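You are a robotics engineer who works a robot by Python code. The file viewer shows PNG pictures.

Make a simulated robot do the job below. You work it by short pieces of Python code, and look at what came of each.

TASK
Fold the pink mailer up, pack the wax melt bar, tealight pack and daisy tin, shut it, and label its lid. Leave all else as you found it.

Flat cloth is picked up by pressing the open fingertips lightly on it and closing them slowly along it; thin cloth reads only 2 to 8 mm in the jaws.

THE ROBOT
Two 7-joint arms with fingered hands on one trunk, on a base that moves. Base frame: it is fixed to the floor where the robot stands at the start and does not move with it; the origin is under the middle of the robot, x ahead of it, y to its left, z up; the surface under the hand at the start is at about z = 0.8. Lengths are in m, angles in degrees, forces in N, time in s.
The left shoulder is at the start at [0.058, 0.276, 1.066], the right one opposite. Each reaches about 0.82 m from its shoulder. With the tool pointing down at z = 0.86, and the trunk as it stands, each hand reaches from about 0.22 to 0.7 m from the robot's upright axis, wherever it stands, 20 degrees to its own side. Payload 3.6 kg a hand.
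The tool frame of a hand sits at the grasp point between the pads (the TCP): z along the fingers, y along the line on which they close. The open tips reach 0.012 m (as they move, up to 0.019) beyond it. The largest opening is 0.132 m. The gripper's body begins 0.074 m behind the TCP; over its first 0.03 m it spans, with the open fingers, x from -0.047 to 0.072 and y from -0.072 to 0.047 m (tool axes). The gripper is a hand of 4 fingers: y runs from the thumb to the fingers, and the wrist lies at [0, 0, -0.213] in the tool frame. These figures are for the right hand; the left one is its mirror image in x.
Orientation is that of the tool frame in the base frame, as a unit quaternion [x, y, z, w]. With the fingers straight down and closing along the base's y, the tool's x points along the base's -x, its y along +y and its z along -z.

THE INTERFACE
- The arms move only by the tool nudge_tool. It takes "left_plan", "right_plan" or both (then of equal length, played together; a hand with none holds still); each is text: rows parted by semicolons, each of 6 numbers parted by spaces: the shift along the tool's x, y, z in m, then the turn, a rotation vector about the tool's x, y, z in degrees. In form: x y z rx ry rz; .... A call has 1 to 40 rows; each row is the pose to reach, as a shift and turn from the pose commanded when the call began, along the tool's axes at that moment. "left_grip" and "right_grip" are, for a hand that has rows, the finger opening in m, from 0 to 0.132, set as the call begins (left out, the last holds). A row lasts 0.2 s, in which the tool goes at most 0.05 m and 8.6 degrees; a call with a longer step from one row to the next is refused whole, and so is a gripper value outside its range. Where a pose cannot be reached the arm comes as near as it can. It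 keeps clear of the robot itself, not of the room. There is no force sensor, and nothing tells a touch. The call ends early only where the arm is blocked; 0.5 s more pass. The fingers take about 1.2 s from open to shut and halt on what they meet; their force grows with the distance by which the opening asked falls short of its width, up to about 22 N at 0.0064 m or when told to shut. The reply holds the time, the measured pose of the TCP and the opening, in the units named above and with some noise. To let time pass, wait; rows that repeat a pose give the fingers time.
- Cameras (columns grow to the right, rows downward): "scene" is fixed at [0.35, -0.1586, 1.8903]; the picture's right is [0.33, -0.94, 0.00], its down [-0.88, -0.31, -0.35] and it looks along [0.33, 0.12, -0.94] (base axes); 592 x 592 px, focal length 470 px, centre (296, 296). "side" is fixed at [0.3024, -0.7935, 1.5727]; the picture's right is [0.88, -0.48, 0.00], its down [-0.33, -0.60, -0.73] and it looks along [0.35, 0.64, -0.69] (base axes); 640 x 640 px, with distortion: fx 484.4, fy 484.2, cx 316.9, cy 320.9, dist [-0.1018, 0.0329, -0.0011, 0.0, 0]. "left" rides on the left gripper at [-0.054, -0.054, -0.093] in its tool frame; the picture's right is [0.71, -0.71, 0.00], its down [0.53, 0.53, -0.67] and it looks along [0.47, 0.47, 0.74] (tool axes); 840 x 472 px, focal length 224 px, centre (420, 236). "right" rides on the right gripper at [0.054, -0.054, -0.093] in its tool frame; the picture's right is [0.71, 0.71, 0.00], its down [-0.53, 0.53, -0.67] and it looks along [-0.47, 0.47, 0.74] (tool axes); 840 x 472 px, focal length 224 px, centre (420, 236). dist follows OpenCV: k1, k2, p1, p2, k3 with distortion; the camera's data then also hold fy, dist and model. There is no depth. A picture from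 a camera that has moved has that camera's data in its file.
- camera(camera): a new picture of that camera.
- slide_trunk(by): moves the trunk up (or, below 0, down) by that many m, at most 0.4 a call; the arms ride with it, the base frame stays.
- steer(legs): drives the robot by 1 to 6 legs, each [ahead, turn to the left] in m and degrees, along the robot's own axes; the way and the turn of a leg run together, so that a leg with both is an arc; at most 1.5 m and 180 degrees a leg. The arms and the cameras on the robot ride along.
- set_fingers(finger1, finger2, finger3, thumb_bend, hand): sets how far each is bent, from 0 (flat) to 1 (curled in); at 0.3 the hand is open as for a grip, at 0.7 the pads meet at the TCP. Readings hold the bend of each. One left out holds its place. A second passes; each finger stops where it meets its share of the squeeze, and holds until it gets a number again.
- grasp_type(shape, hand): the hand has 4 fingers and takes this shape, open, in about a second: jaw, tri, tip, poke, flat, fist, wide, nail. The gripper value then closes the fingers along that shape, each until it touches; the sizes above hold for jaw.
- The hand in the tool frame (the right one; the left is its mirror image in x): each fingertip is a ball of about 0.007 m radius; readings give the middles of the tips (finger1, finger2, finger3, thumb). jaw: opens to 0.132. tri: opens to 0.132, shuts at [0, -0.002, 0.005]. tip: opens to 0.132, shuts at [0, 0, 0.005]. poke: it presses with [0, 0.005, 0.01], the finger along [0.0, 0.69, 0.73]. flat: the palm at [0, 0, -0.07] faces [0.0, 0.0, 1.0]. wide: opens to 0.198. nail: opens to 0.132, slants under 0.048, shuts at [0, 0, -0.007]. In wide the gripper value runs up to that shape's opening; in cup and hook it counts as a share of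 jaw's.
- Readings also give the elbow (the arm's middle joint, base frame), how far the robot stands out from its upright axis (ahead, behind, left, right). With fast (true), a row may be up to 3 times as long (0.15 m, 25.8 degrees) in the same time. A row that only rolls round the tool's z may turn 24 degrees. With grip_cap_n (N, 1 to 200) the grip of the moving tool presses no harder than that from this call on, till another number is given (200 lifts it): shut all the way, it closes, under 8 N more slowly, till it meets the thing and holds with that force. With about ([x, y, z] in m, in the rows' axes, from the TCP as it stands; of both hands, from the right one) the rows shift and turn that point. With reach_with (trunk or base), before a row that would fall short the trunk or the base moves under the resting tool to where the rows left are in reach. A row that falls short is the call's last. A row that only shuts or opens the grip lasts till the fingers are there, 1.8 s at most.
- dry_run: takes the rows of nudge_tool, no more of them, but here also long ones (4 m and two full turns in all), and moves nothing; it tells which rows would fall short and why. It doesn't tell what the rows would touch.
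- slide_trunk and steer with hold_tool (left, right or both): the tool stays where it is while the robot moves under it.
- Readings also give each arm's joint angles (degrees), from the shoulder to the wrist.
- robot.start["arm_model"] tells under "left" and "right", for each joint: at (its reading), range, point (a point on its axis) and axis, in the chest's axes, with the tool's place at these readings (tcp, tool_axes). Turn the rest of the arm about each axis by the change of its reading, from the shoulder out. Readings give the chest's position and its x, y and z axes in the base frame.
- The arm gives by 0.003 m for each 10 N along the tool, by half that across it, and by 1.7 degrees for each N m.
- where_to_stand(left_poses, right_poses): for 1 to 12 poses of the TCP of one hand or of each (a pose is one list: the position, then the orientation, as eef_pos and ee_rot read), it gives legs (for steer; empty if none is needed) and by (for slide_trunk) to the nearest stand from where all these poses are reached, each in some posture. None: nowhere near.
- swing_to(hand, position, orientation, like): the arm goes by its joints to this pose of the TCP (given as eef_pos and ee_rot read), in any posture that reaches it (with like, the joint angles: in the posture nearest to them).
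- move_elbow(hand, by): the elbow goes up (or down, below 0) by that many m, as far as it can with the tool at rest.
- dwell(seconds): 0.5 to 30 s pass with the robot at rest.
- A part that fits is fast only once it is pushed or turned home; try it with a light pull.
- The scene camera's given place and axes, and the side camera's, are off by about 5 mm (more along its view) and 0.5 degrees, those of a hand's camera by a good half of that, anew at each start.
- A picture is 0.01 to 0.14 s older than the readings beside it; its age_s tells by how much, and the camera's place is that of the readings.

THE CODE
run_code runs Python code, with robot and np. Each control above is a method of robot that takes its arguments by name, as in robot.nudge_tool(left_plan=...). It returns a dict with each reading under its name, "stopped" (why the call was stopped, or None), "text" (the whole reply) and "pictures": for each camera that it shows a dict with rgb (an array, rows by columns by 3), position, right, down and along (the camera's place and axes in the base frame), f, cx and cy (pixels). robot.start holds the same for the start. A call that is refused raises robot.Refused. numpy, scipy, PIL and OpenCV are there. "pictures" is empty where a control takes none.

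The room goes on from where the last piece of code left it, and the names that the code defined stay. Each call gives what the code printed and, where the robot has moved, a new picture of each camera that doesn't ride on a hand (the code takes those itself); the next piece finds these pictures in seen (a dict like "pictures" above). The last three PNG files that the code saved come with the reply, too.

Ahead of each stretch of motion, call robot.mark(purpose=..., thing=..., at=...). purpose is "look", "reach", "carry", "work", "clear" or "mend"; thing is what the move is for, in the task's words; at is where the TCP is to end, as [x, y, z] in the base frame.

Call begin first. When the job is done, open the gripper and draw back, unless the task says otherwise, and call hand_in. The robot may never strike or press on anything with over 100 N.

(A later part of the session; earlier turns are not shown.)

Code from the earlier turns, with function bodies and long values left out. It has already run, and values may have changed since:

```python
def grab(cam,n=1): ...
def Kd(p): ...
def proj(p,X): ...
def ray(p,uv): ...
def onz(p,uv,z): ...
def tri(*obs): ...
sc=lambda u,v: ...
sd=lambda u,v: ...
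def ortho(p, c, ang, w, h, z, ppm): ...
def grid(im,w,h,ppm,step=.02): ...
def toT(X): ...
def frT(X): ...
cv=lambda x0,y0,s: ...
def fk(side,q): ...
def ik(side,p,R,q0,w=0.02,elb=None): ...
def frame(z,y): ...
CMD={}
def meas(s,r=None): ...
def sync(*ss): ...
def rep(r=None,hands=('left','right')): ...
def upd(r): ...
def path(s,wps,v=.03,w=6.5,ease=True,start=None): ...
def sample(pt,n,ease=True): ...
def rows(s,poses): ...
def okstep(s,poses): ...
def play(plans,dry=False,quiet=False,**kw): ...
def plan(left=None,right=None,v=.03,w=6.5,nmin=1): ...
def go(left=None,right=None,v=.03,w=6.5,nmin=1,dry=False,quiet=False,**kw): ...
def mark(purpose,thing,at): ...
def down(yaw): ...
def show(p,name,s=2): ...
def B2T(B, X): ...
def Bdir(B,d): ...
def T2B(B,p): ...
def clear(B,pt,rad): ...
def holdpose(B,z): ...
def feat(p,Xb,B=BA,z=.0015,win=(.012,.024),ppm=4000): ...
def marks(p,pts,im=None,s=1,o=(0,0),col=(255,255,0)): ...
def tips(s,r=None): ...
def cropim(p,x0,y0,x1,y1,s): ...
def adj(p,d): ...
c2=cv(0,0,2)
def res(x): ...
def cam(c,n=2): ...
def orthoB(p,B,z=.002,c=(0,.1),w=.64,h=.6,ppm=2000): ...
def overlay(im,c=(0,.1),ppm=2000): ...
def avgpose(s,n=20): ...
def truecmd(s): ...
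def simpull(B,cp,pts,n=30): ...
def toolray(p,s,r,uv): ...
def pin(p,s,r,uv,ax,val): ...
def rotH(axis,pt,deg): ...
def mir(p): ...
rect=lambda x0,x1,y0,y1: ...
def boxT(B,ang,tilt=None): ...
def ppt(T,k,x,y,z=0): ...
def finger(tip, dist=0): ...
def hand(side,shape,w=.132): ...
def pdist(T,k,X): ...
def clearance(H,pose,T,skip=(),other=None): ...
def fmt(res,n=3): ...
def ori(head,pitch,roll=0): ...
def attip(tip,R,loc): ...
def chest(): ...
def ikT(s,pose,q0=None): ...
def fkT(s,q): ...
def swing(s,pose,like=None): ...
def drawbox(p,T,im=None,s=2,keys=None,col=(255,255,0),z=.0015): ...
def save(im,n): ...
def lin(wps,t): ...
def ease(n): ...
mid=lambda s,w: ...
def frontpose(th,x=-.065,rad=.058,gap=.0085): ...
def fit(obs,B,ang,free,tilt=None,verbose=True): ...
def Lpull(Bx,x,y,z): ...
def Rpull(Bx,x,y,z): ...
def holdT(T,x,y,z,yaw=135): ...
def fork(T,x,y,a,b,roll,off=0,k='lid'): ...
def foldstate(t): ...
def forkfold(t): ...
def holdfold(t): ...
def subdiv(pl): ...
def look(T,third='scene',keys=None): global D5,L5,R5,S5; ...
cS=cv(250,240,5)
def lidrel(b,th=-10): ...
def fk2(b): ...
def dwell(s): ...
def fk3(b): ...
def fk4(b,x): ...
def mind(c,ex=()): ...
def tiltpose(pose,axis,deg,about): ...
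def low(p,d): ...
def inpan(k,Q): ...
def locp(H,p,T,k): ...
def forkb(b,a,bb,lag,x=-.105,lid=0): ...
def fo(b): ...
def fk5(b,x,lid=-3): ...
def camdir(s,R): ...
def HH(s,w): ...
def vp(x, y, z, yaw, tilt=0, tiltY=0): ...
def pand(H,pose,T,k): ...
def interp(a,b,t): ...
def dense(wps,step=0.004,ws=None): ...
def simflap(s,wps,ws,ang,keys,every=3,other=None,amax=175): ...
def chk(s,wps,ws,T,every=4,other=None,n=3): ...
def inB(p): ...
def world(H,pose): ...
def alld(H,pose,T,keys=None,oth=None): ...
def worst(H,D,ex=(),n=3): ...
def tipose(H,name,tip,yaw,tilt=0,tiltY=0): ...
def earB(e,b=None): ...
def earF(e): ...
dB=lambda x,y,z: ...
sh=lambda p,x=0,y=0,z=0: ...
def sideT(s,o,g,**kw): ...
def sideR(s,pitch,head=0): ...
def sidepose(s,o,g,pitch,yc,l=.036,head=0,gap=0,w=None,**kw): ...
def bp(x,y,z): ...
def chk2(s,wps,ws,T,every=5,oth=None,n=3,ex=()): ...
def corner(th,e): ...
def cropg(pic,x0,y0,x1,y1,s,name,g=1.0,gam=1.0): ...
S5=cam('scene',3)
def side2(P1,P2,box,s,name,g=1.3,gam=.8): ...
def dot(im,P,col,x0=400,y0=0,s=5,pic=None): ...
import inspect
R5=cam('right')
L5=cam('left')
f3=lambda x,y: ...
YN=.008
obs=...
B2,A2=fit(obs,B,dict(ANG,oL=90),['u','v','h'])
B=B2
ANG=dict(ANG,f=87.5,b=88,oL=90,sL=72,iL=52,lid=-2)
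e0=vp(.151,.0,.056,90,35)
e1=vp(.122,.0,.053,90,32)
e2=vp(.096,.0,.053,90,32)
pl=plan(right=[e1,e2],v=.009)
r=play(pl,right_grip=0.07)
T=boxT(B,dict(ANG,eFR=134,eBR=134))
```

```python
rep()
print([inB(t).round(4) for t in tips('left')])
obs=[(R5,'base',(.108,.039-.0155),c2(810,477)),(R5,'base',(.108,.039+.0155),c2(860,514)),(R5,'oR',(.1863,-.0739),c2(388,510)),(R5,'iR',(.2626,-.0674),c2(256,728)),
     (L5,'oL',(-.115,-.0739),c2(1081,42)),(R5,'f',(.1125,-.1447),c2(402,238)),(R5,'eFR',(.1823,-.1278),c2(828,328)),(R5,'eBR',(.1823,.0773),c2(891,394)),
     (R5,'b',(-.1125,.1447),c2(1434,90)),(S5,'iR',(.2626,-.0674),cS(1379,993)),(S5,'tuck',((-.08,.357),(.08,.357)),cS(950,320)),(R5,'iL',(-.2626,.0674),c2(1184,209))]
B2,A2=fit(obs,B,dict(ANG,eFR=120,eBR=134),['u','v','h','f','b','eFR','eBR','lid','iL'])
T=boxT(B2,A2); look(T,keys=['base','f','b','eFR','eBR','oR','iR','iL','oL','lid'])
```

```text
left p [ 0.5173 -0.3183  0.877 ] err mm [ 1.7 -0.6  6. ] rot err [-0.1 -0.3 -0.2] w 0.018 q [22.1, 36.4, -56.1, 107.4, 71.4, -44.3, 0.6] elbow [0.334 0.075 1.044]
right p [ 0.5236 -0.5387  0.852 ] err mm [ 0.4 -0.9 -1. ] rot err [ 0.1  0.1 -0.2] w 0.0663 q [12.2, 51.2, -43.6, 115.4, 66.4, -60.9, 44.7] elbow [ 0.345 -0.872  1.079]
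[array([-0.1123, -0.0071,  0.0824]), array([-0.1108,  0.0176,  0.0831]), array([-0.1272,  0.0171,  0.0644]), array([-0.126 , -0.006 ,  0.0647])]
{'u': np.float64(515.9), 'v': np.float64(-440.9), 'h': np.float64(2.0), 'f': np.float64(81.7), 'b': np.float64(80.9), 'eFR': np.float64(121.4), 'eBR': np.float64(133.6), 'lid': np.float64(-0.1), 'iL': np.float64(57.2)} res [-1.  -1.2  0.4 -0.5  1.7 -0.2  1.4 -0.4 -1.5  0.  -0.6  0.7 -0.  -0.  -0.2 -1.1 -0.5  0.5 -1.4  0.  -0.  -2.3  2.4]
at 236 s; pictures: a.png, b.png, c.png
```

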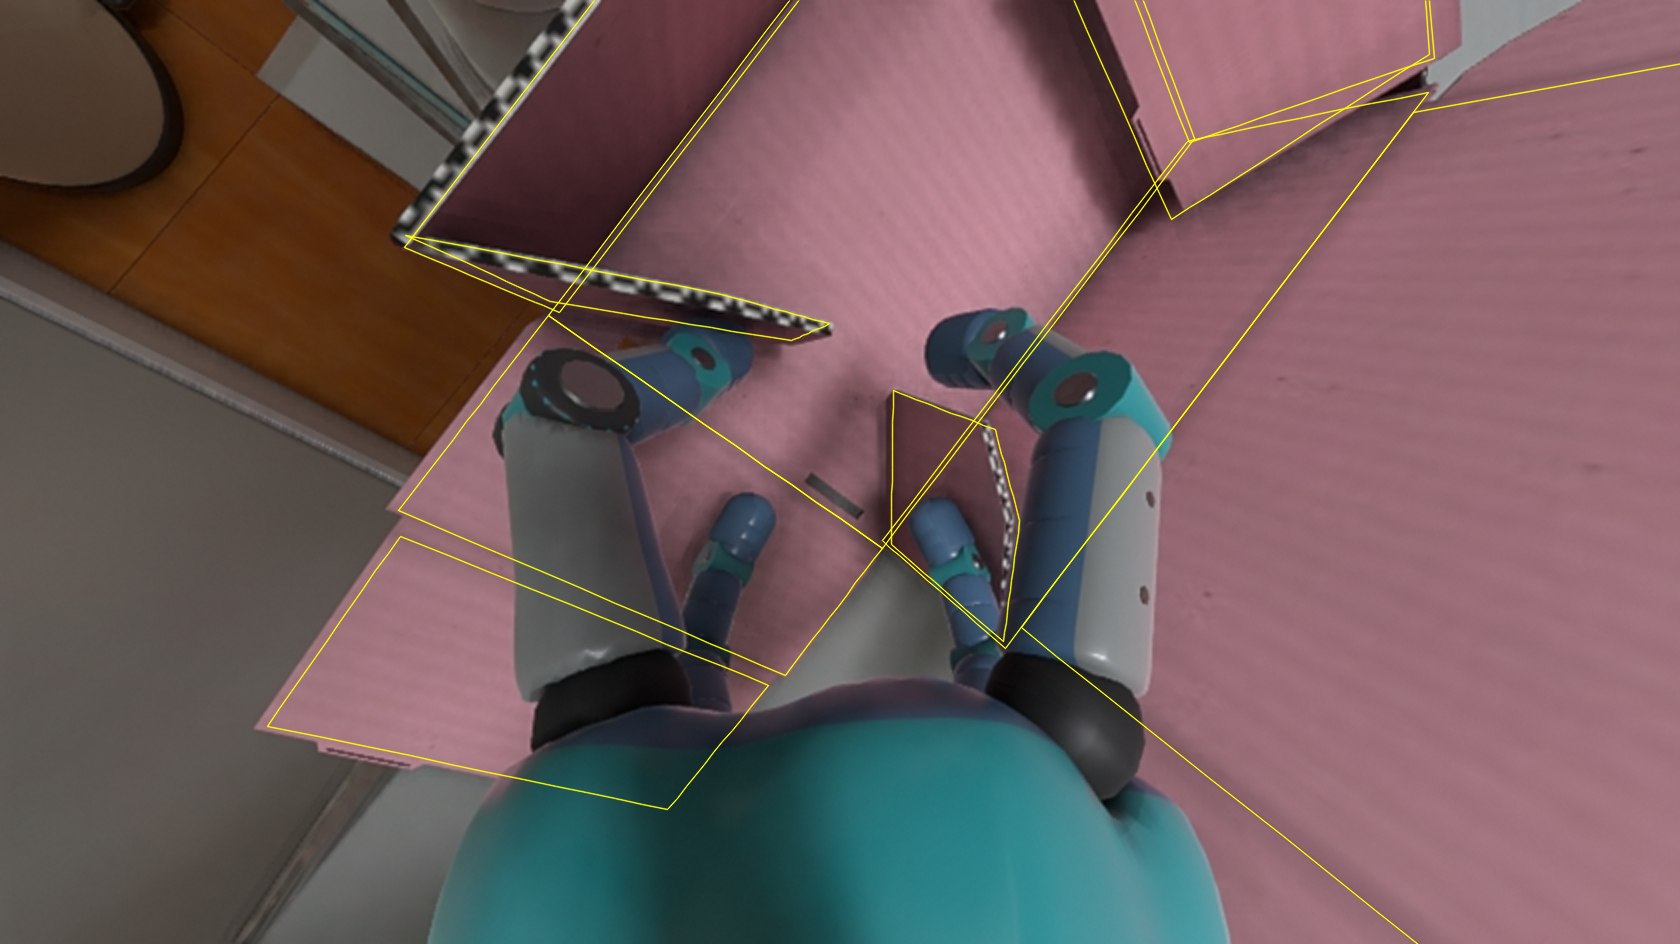

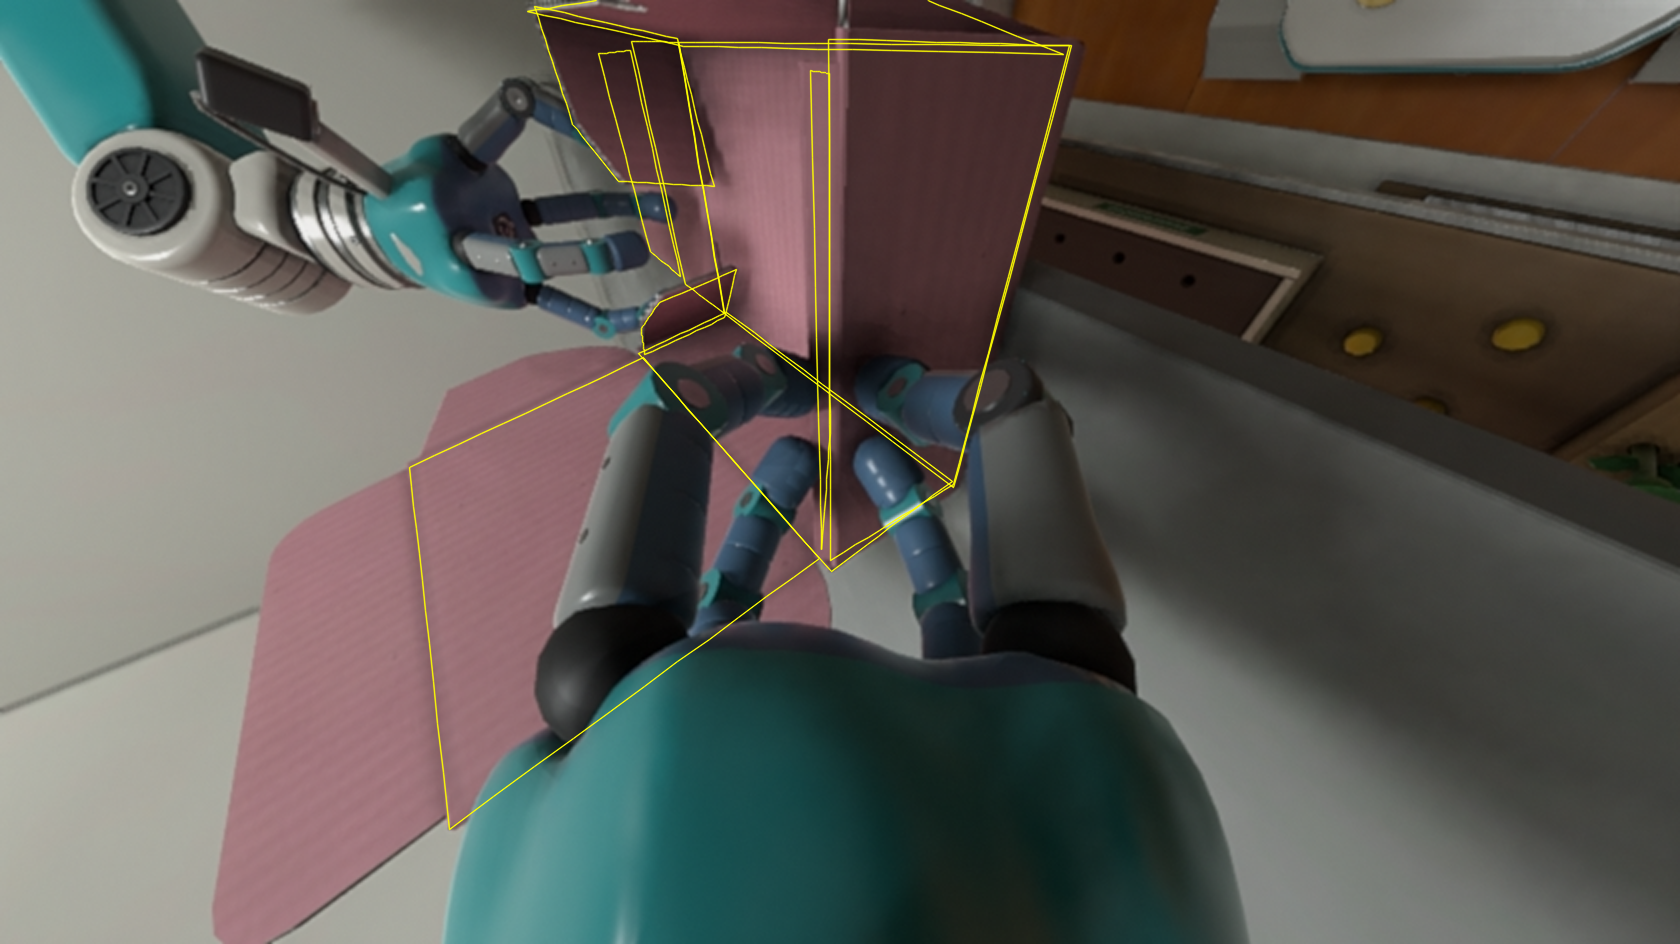

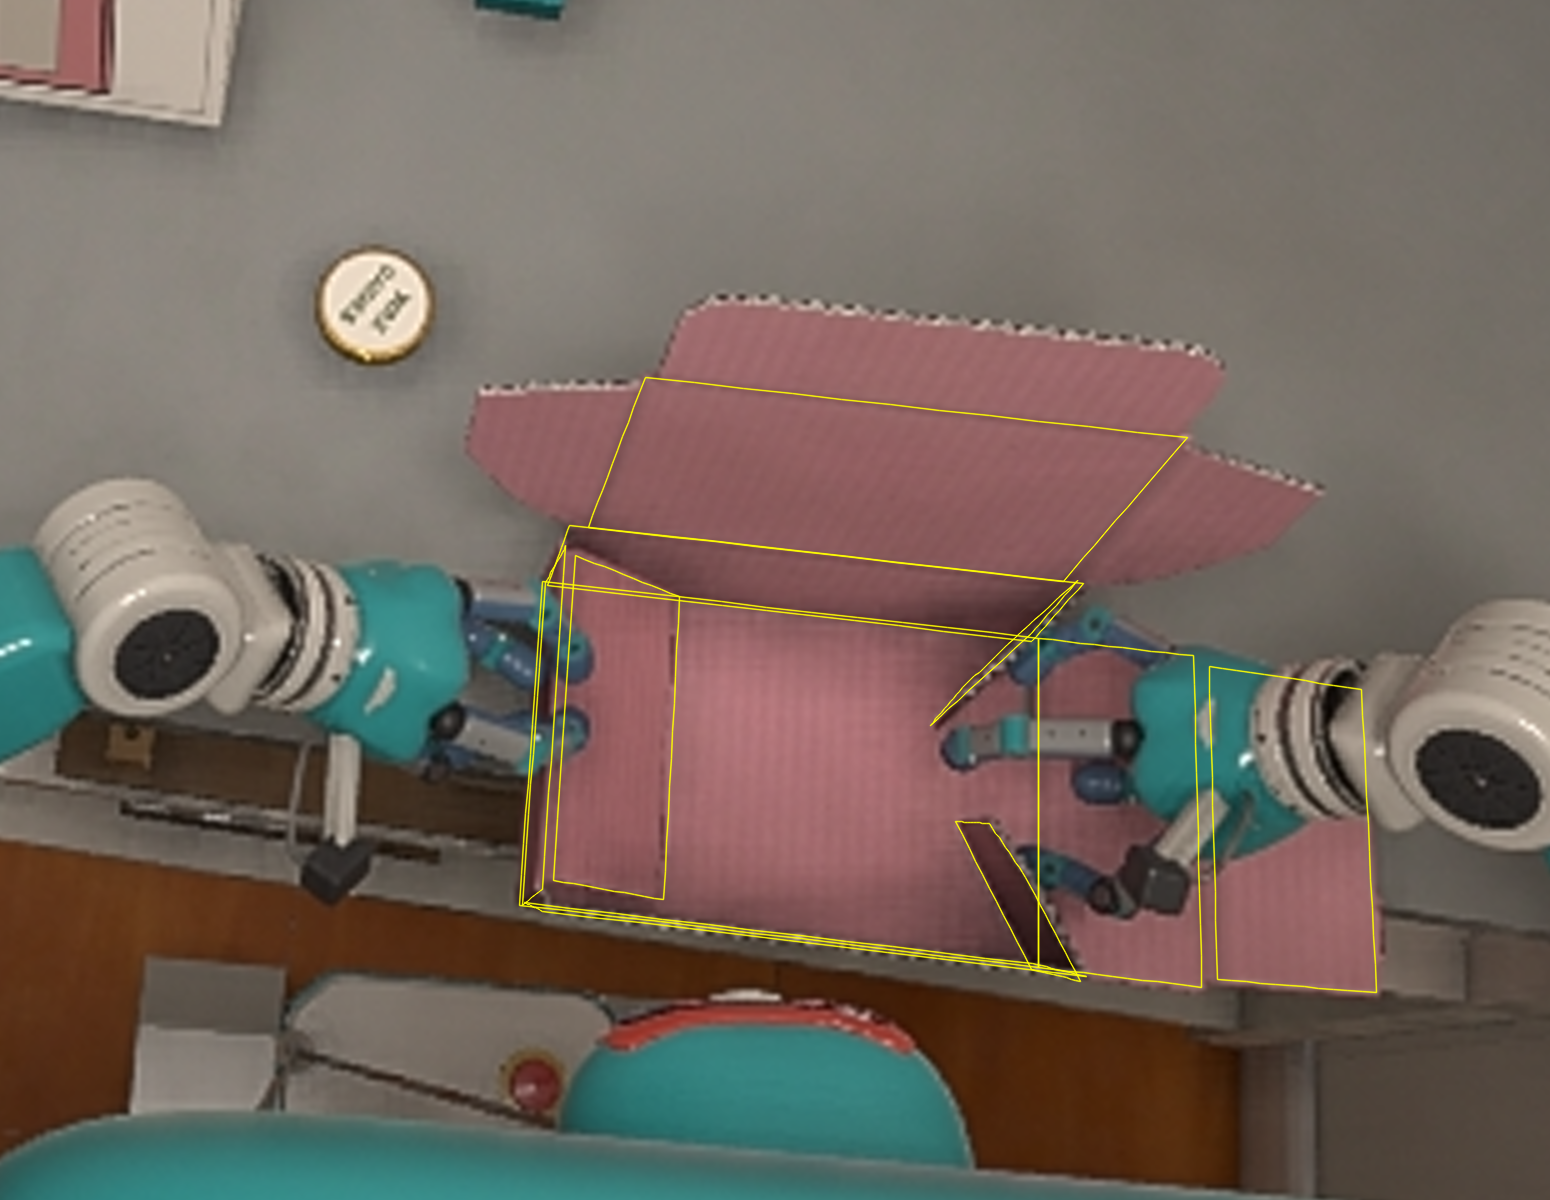

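```python
B=B2; ANG=A2
print(inB(meas('right')[0]))
r=go(right=[vp(.0935,.0,.053,90,32)],v=.004)
dwell(2.0)
print([inB(t).round(4) for t in tips('right')])
T=boxT(B,dict(ANG,eFR=134,eBR=134)); look(T,keys=['base','f','b','eFR','eBR'])
```

```text
[0.0981 0.0043 0.052 ]
TEXT ["right joints allow a turn about the tool's z of: [170.0, -360.0]"]
right p [ 0.5186 -0.5346  0.8527] err mm [-0.5 -0.2 -0.3] rot err [-0.   0.   0.1] w 0.0686 q [11.7, 50.8, -43.8, 116.3, 64.9, -60.8, 46.3] elbow [ 0.343 -0.872  1.079]
[array([ 0.058 , -0.0007,  0.0699]), array([0.0912, 0.0431, 0.0482]), array([ 0.1255, -0.0008,  0.0271]), array([ 0.0907, -0.0402,  0.048 ])]
at 239 s; pictures: scene, side, a.png, b.png, c.png
```

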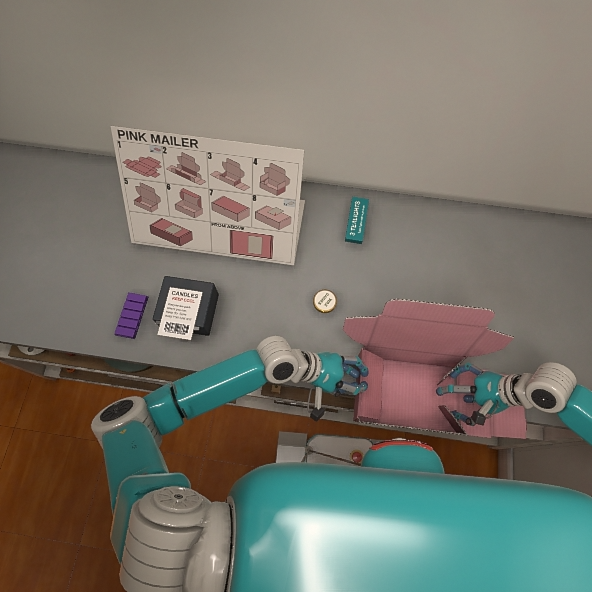

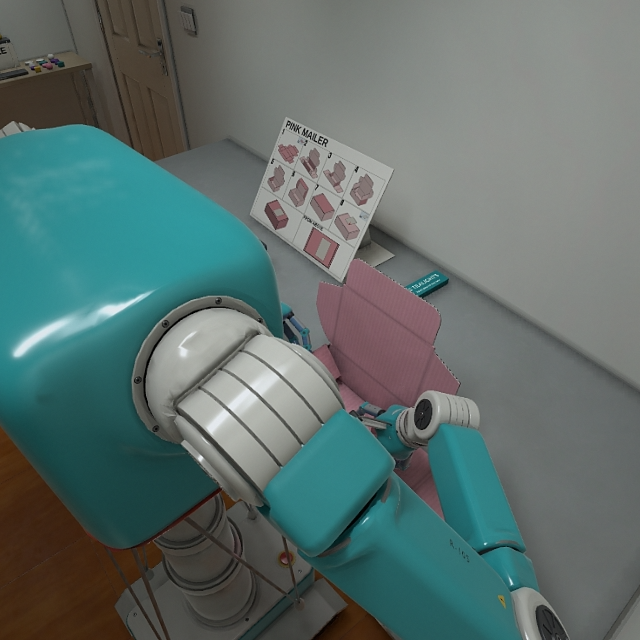

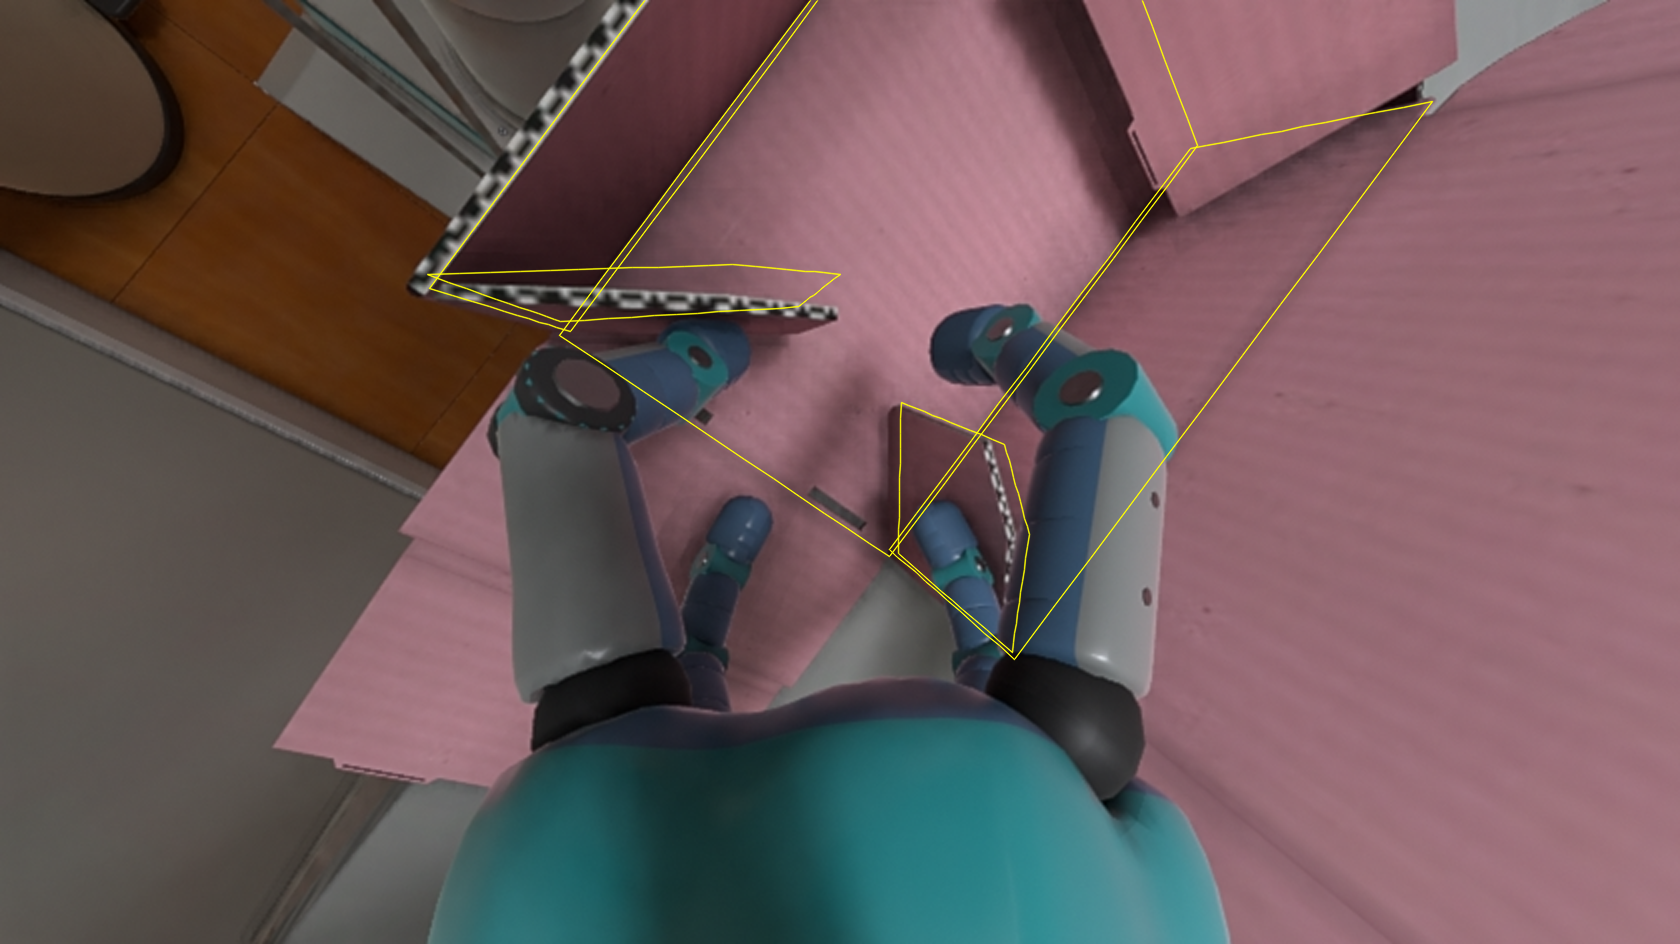

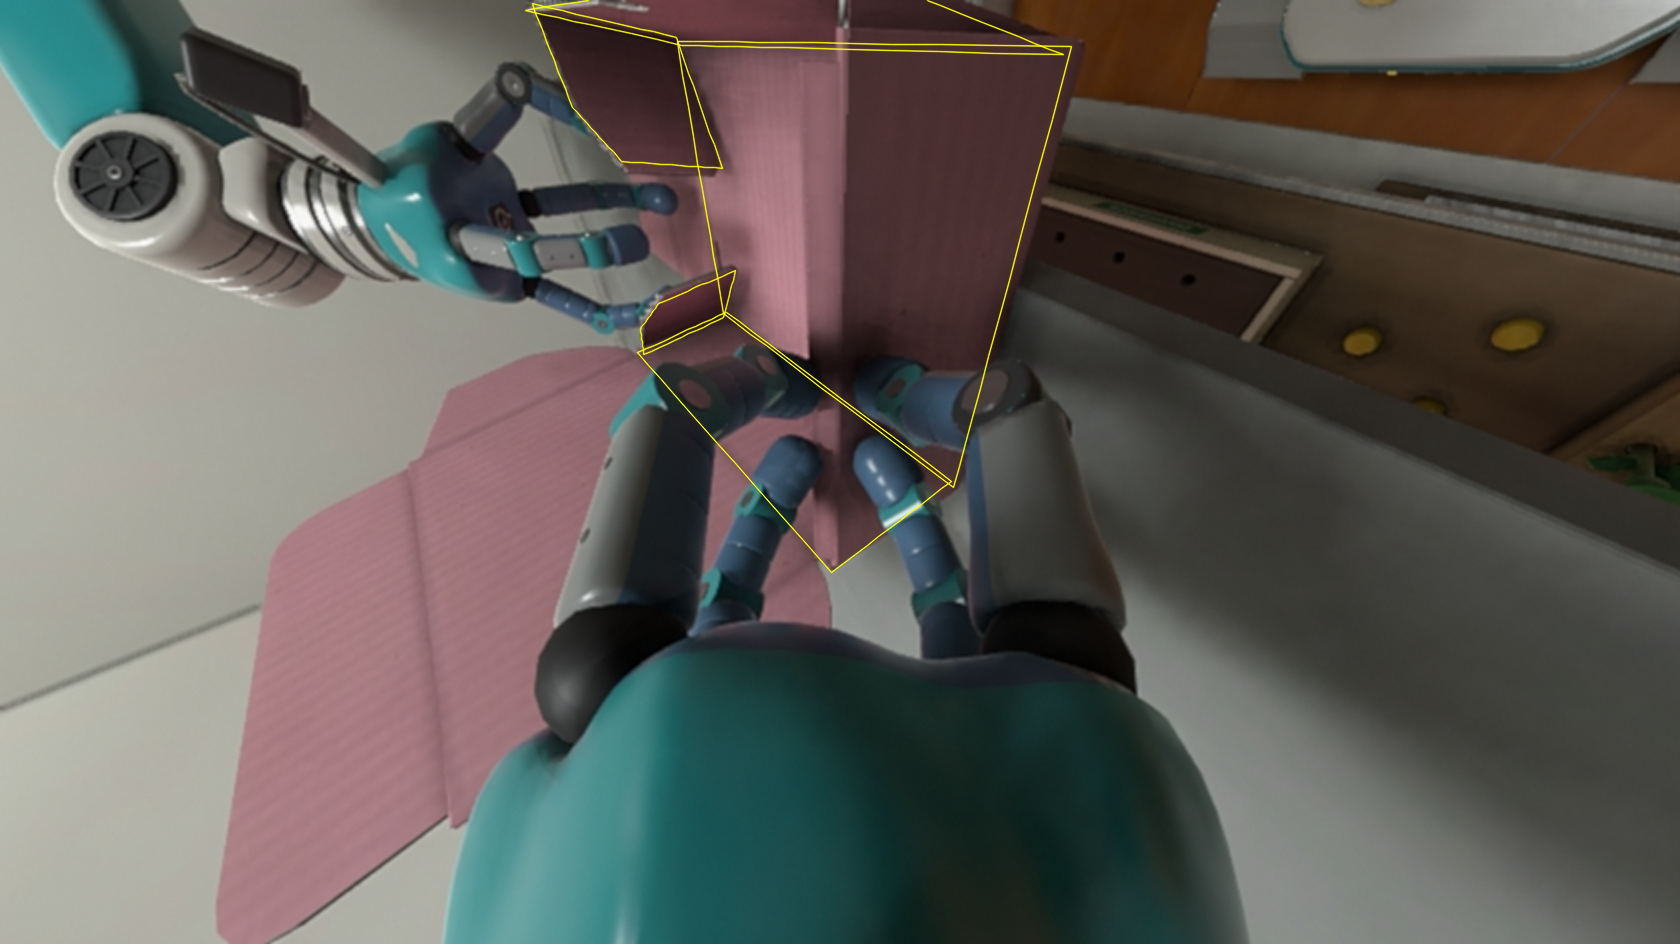

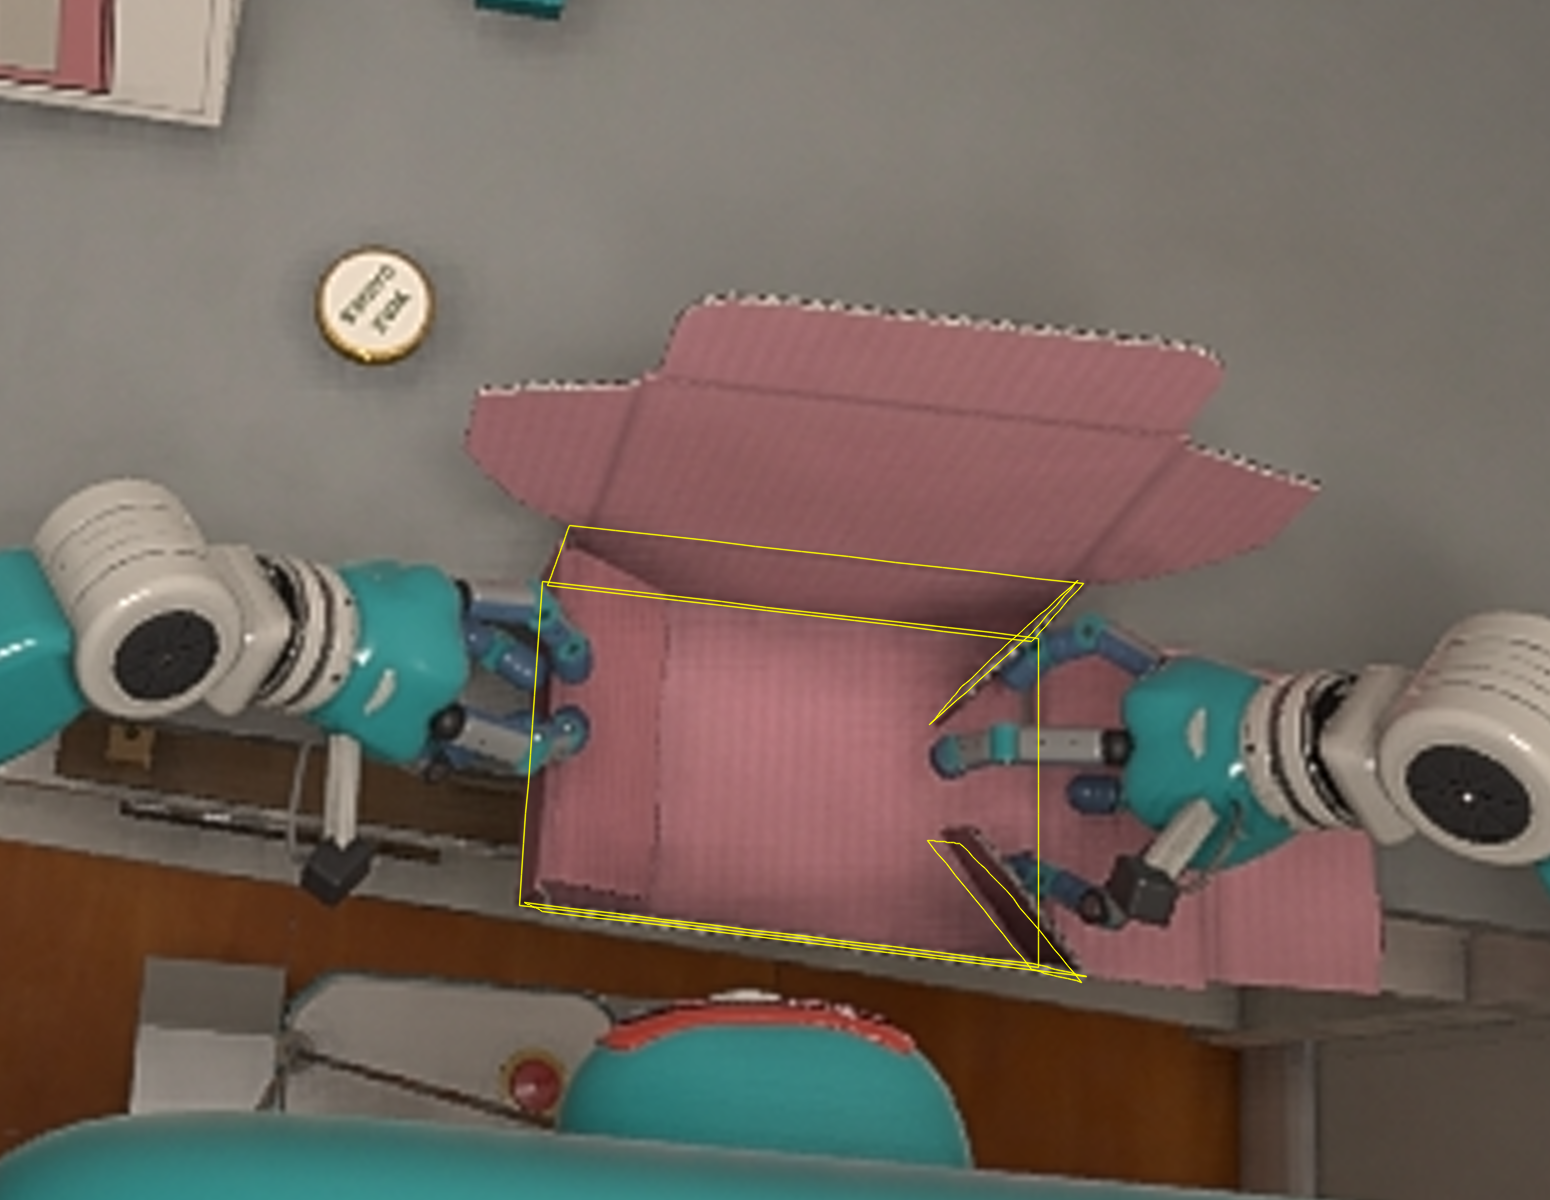

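```python
ANG=dict(ANG,eFR=75,eBR=75,iL=62)
T=boxT(B,ANG); oth=(HH('left',.018),meas('left'))
w1=[vp(.118,.0,.066,90,32),vp(.125,.0,.098,90,32),vp(.10,.0,.122,90,34)]
w2=[vp(.05,.002,.122,90,38),vp(-.01,.004,.095,90,43),vp(-.043,.005,.064,90,45)]
chk2('right',[CMD['right']]+w1,[.07]*4,T,every=4,oth=oth)
chk2('right',[w1[-1]]+w2,[.07,.05,.018,.018],T,every=6,oth=oth)
mark('reach','left inner wall of the pink mailer',w2[-1][0])
r=go(right=w1,v=.025,quiet=True)
r=go(right=w2,v=.03,right_grip=.018)
print([inB(t).round(4) for t in tips('right')])
look(T,keys=['base','f','b','eFR','eBR','iL'])
```

```text
0.17 [0.098 0.    0.055] [(1, 'f2m', 'eBR'), (1, 'f3tip', 'eFR'), (19, 'f3tip', 'oR')]
0.83 [ 0.114 -0.     0.064] [(-6, 'f2m', 'eBR'), (-6, 'thm', 'eFR'), (21, 'f2p', 'wR')]
1.00 [ 0.118 -0.     0.066] [(-8, 'f2m', 'eBR'), (-7, 'thm', 'eFR'), (22, 'f2p', 'wR')]
1.43 [ 0.121 -0.     0.08 ] [(-3, 'f2tip', 'eBR'), (-3, 'thtip', 'eFR'), (24, 'f2p', 'wR')]
2.00 [ 0.125 -0.     0.098] [(11, 'f2tip', 'eBR'), (11, 'thtip', 'eFR'), (27, 'f2p', 'wR')]
2.57 [0.111 0.    0.112] [(19, 'f3tip', 'eBR'), (19, 'f3tip', 'eFR'), (29, 'f2p', 'wR')]
3.00 [ 0.1   -0.     0.122] [(25, 'f3tip', 'eBR'), (25, 'f3tip', 'eFR'), (31, 'f2p', 'wR')]
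0.09 [0.095 0.    0.122] [(25, 'f3tip', 'eBR'), (25, 'f3tip', 'eFR'), (31, 'f2p', 'wR')]
0.64 [0.068 0.001 0.122] [(33, 'f2p', 'lid'), (35, 'f2p', 'wR'), (41, 'f3tip', 'eBR')]
1.00 [0.05  0.002 0.122] [(35, 'f2p', 'lid'), (46, 'f2p', 'wR'), (47, 'f3p', 'eBR')]
1.14 [0.041 0.002 0.118] [(35, 'f2p', 'lid'), (48, 'f3p', 'eBR'), (50, 'f2p', 'wR')]
1.57 [0.016 0.003 0.107] [(38, 'f2p', 'lid'), (52, 'palm', 'wR'), (58, 'f2tip', 'b')]
2.00 [-0.01   0.004  0.095] [(42, 'f2p', 'lid'), (53, 'wrist', 'tuck'), (53, 'wrist', 'wR')]
2.60 [-0.03   0.005  0.076] [(38, 'f2p', 'lid'), (42, 'f2p', 'b'), (42, 'f3tip', 'iL')]
3.00 [-0.043  0.005  0.064] [(24, 'f3tip', 'iL'), (36, 'f2p', 'b'), (36, 'f2p', 'lid')]
TEXT ["right joints allow a turn about the tool's z of: [150.0, -230.0]"]
TEXT ["right joints allow a turn about the tool's z of: [150.0, -360.0]"]
right p [ 0.5184 -0.3976  0.8623] err mm [-0.9  0.1 -1.7] rot err [0.4 0.  0.1] w 0.0184 q [16.2, 33.6, -49.3, 109.7, 60.9, -55.1, 49.9] elbow [ 0.368 -0.792  1.027]
[array([-0.0565,  0.0043,  0.0693]), array([-0.0457,  0.0172,  0.06  ]), array([-0.0357,  0.0043,  0.0498]), array([-0.0457, -0.0117,  0.0594])]
at 242 s; pictures: scene, side, a.png, b.png, c.png
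```

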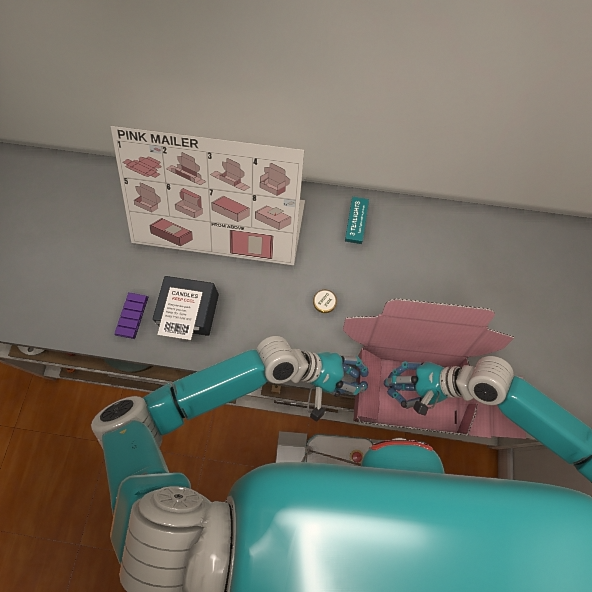

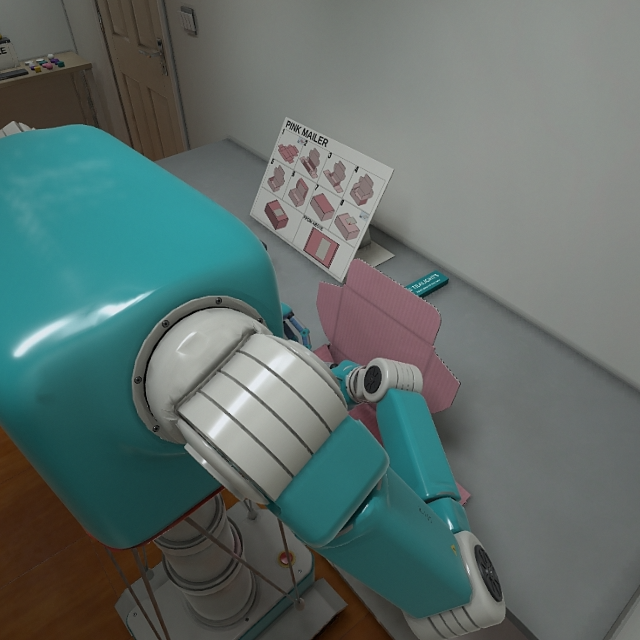

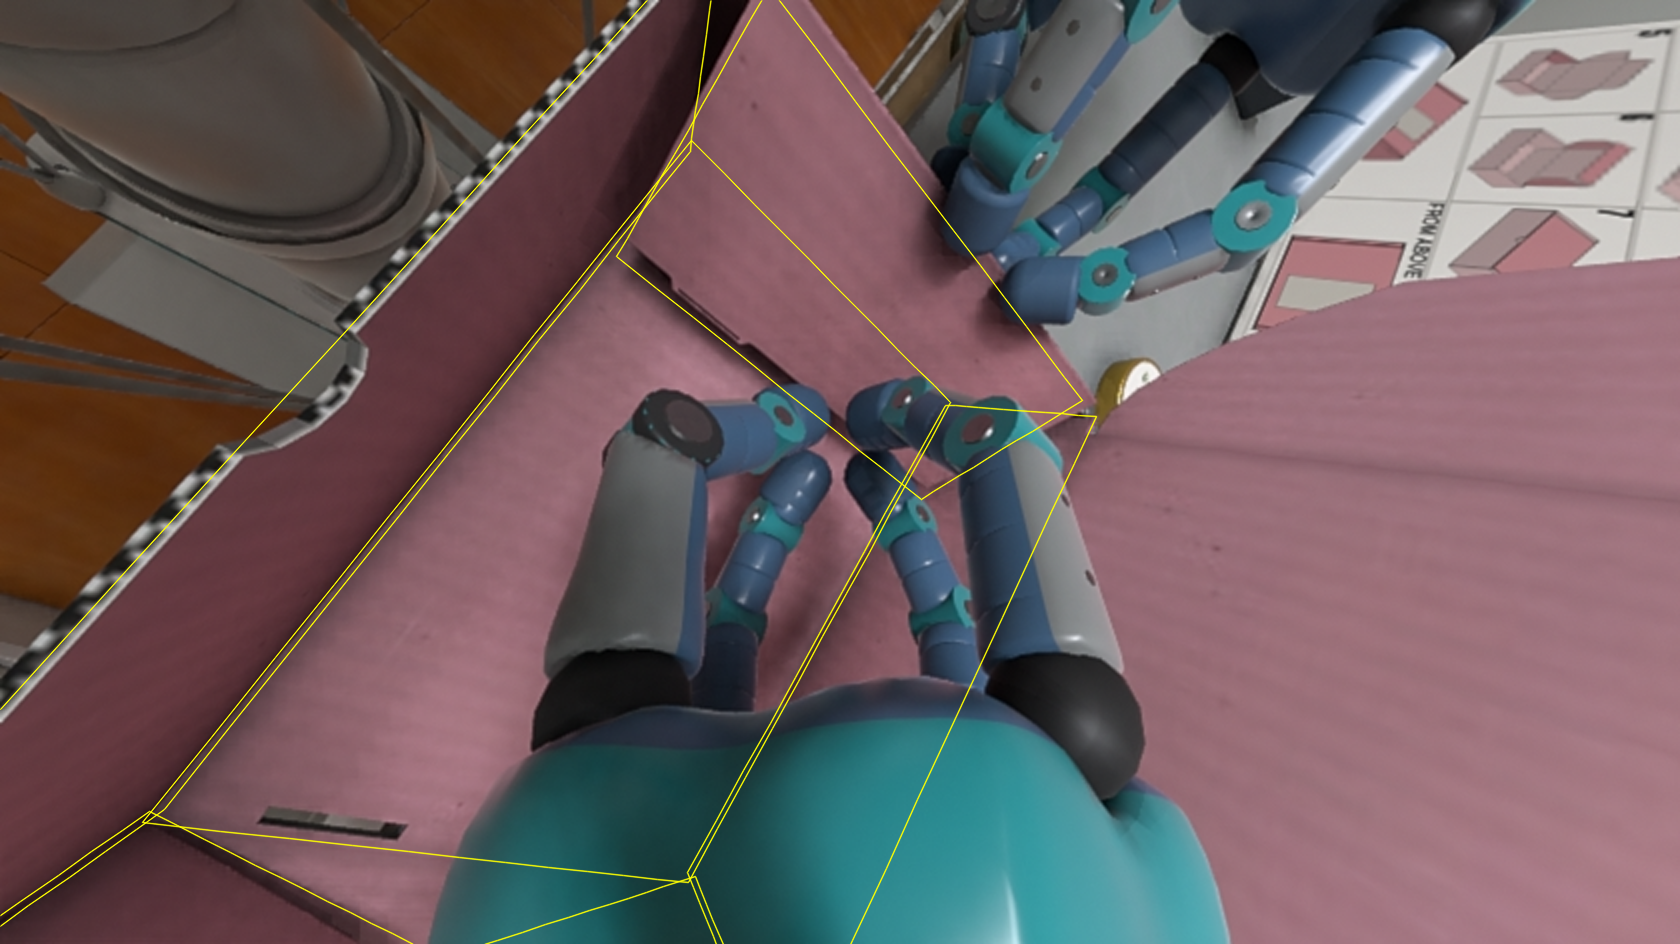

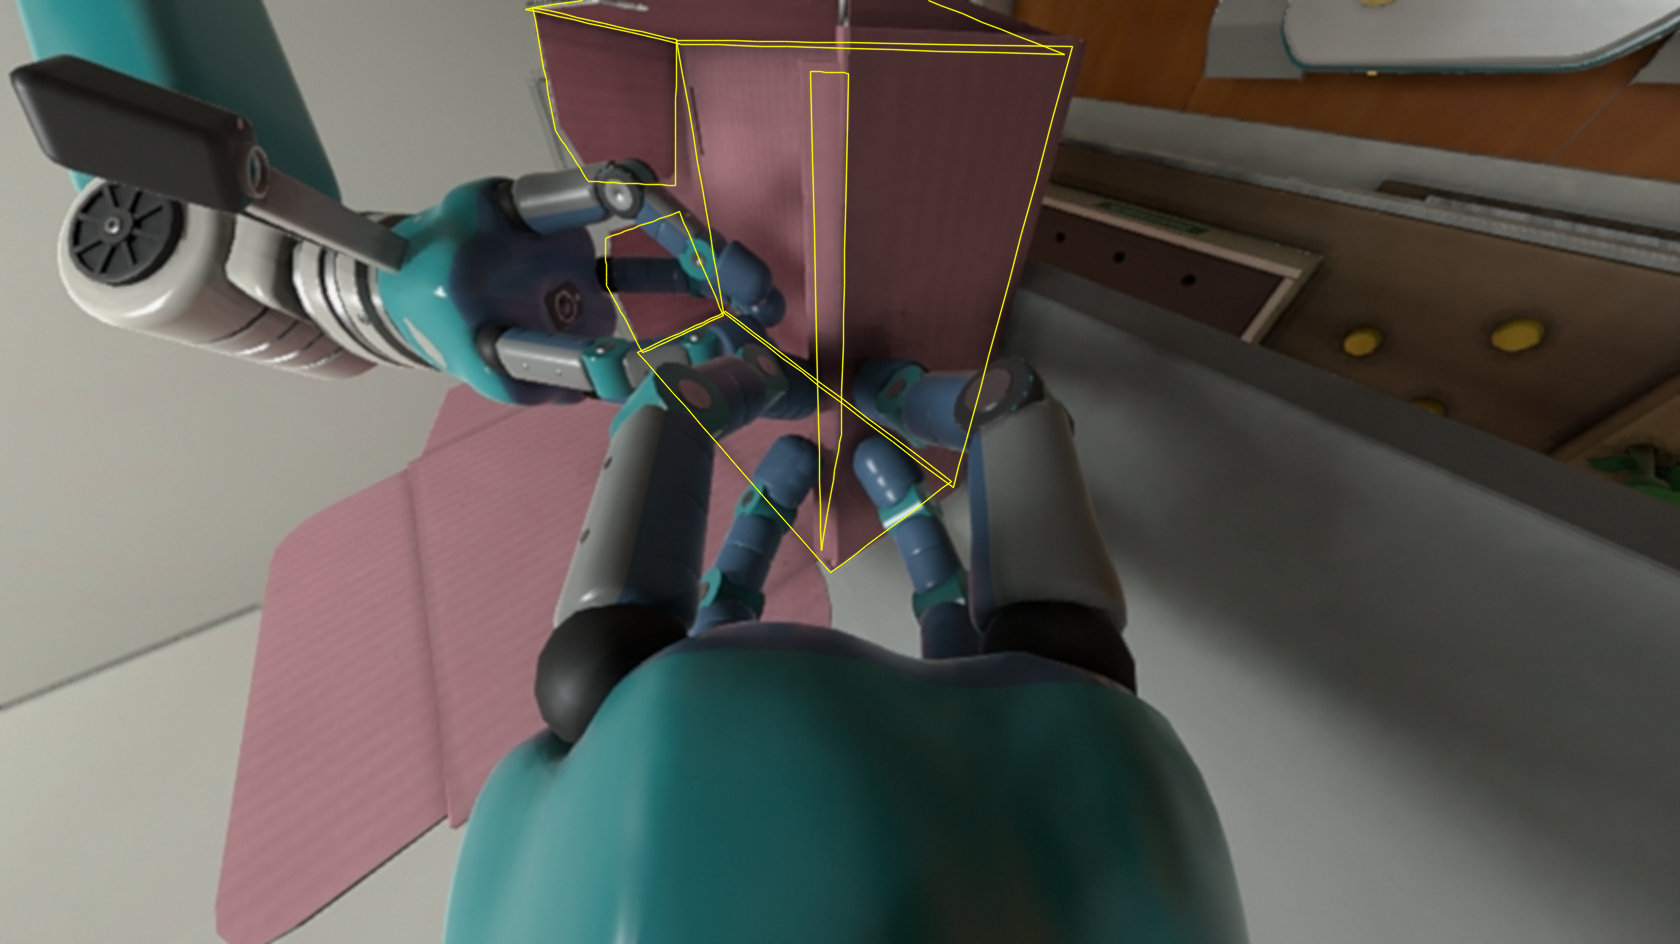

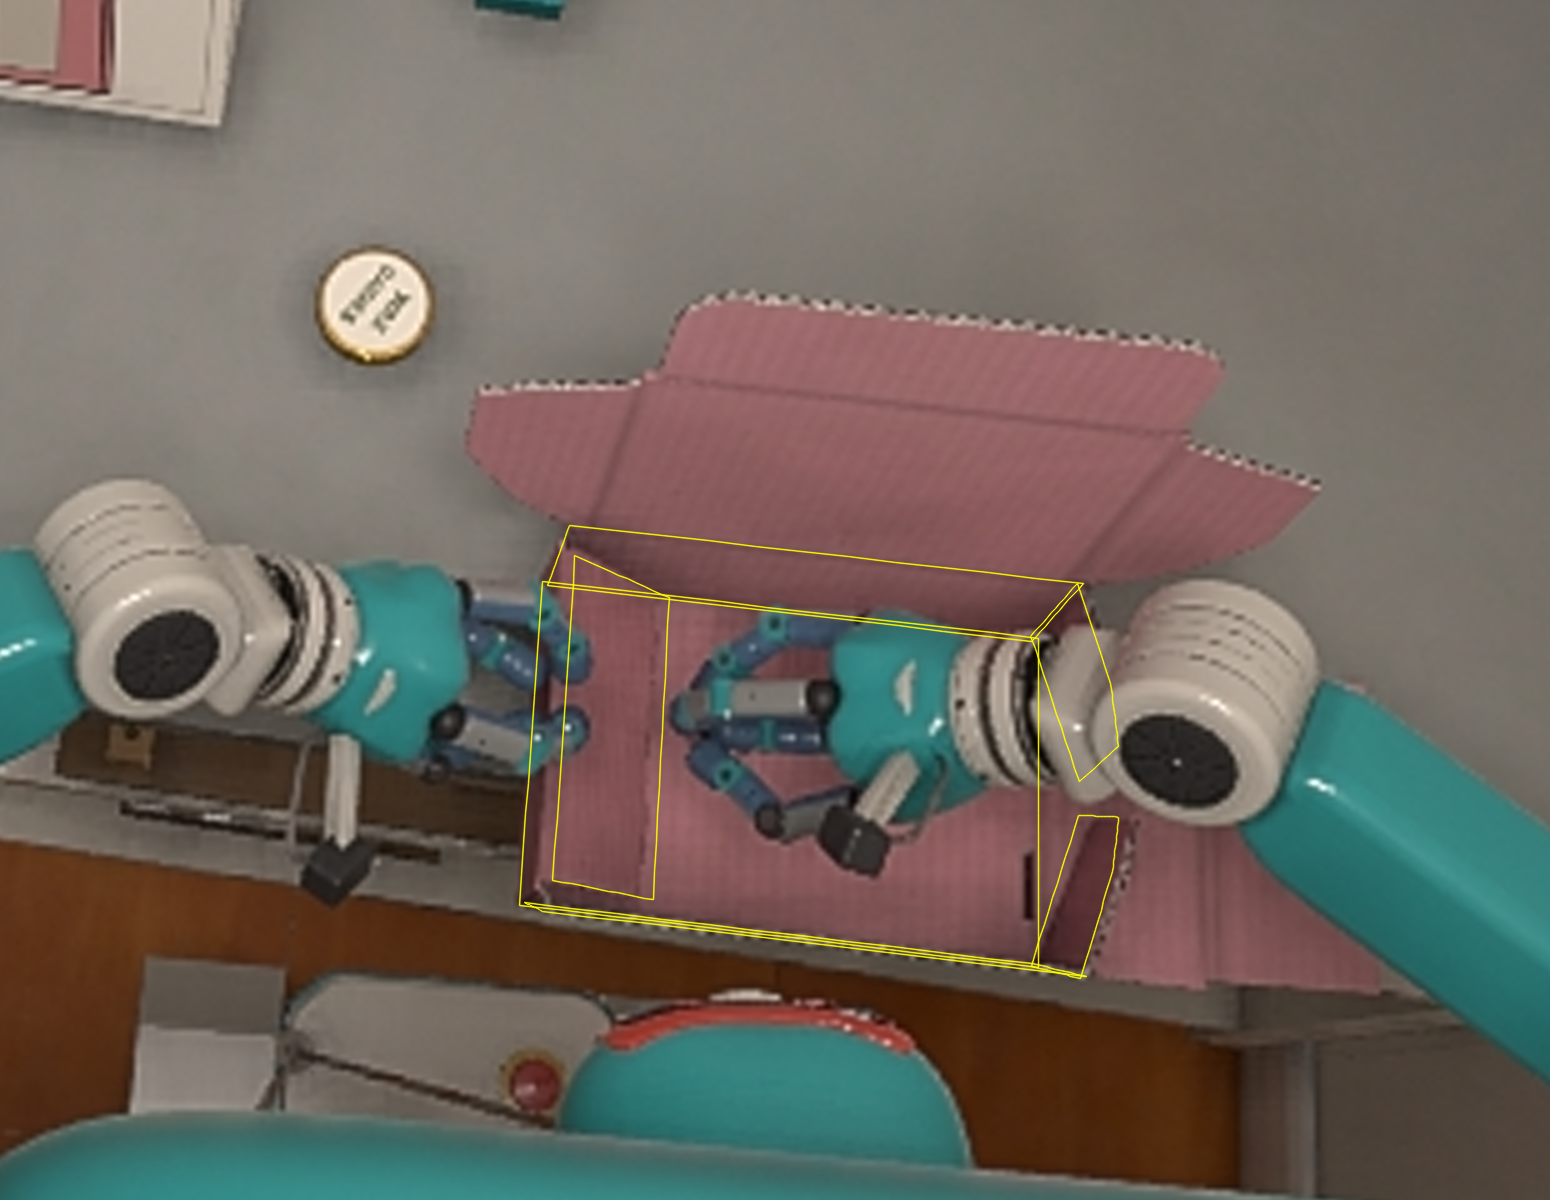

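```python
ANG=dict(ANG,eFR=70,eBR=72,iL=66)
print(inB(CMD['left'][0]))
w3=[vp(-.063,.004,.050,90,45),vp(-.070,.003,.038,90,45),vp(-.078,.003,.031,90,45)]
mark('work','left inner wall of the pink mailer: press out against the ears',vp(-.085,.003,.029,90,45)[0])
Lc=(CMD['left'][0]+np.array([0,0,.003]),CMD['left'][1])
r=go(right=w3,left=[Lc],v=.009)
print([inB(t).round(4) for t in tips('right')]); print([inB(t).round(4) for t in tips('left')])
T=boxT(B,dict(ANG,sL=75,iL=93)); look(T,keys=['base','f','b','oL','iL'])
```

```text
[-0.1231  0.004   0.071 ]
TEXT ["left joints allow a turn about the tool's z of: [360.0, -200.0]", "right joints allow a turn about the tool's z of: [150.0, -360.0]"]
left p [ 0.5165 -0.32    0.8772] err mm [ 1.  -2.3  3.2] rot err [-0.1 -0.2 -0.2] w 0.0168 q [22.1, 36.5, -56.1, 107.7, 70.9, -44.4, 1.2] elbow [0.335 0.078 1.046]
right p [ 0.5161 -0.3635  0.8304] err mm [-0.1 -0.7 -0.6] rot err [ 0.3 -0.1  0. ] w 0.0177 q [16.7, 27.2, -52.4, 102.0, 57.4, -52.2, 48.5] elbow [ 0.37  -0.76   1.013]
[array([-0.0909,  0.0025,  0.0367]), array([-0.0813,  0.0182,  0.0269]), array([-0.0708,  0.0033,  0.0165]), array([-0.0807, -0.0121,  0.027 ])]
[array([-0.1097, -0.0054,  0.0817]), array([-0.1097,  0.0164,  0.0823]), array([-0.1234,  0.0157,  0.065 ]), array([-0.1226, -0.0062,  0.066 ])]
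at 244 s; pictures: scene, side, a.png, b.png, c.png
```

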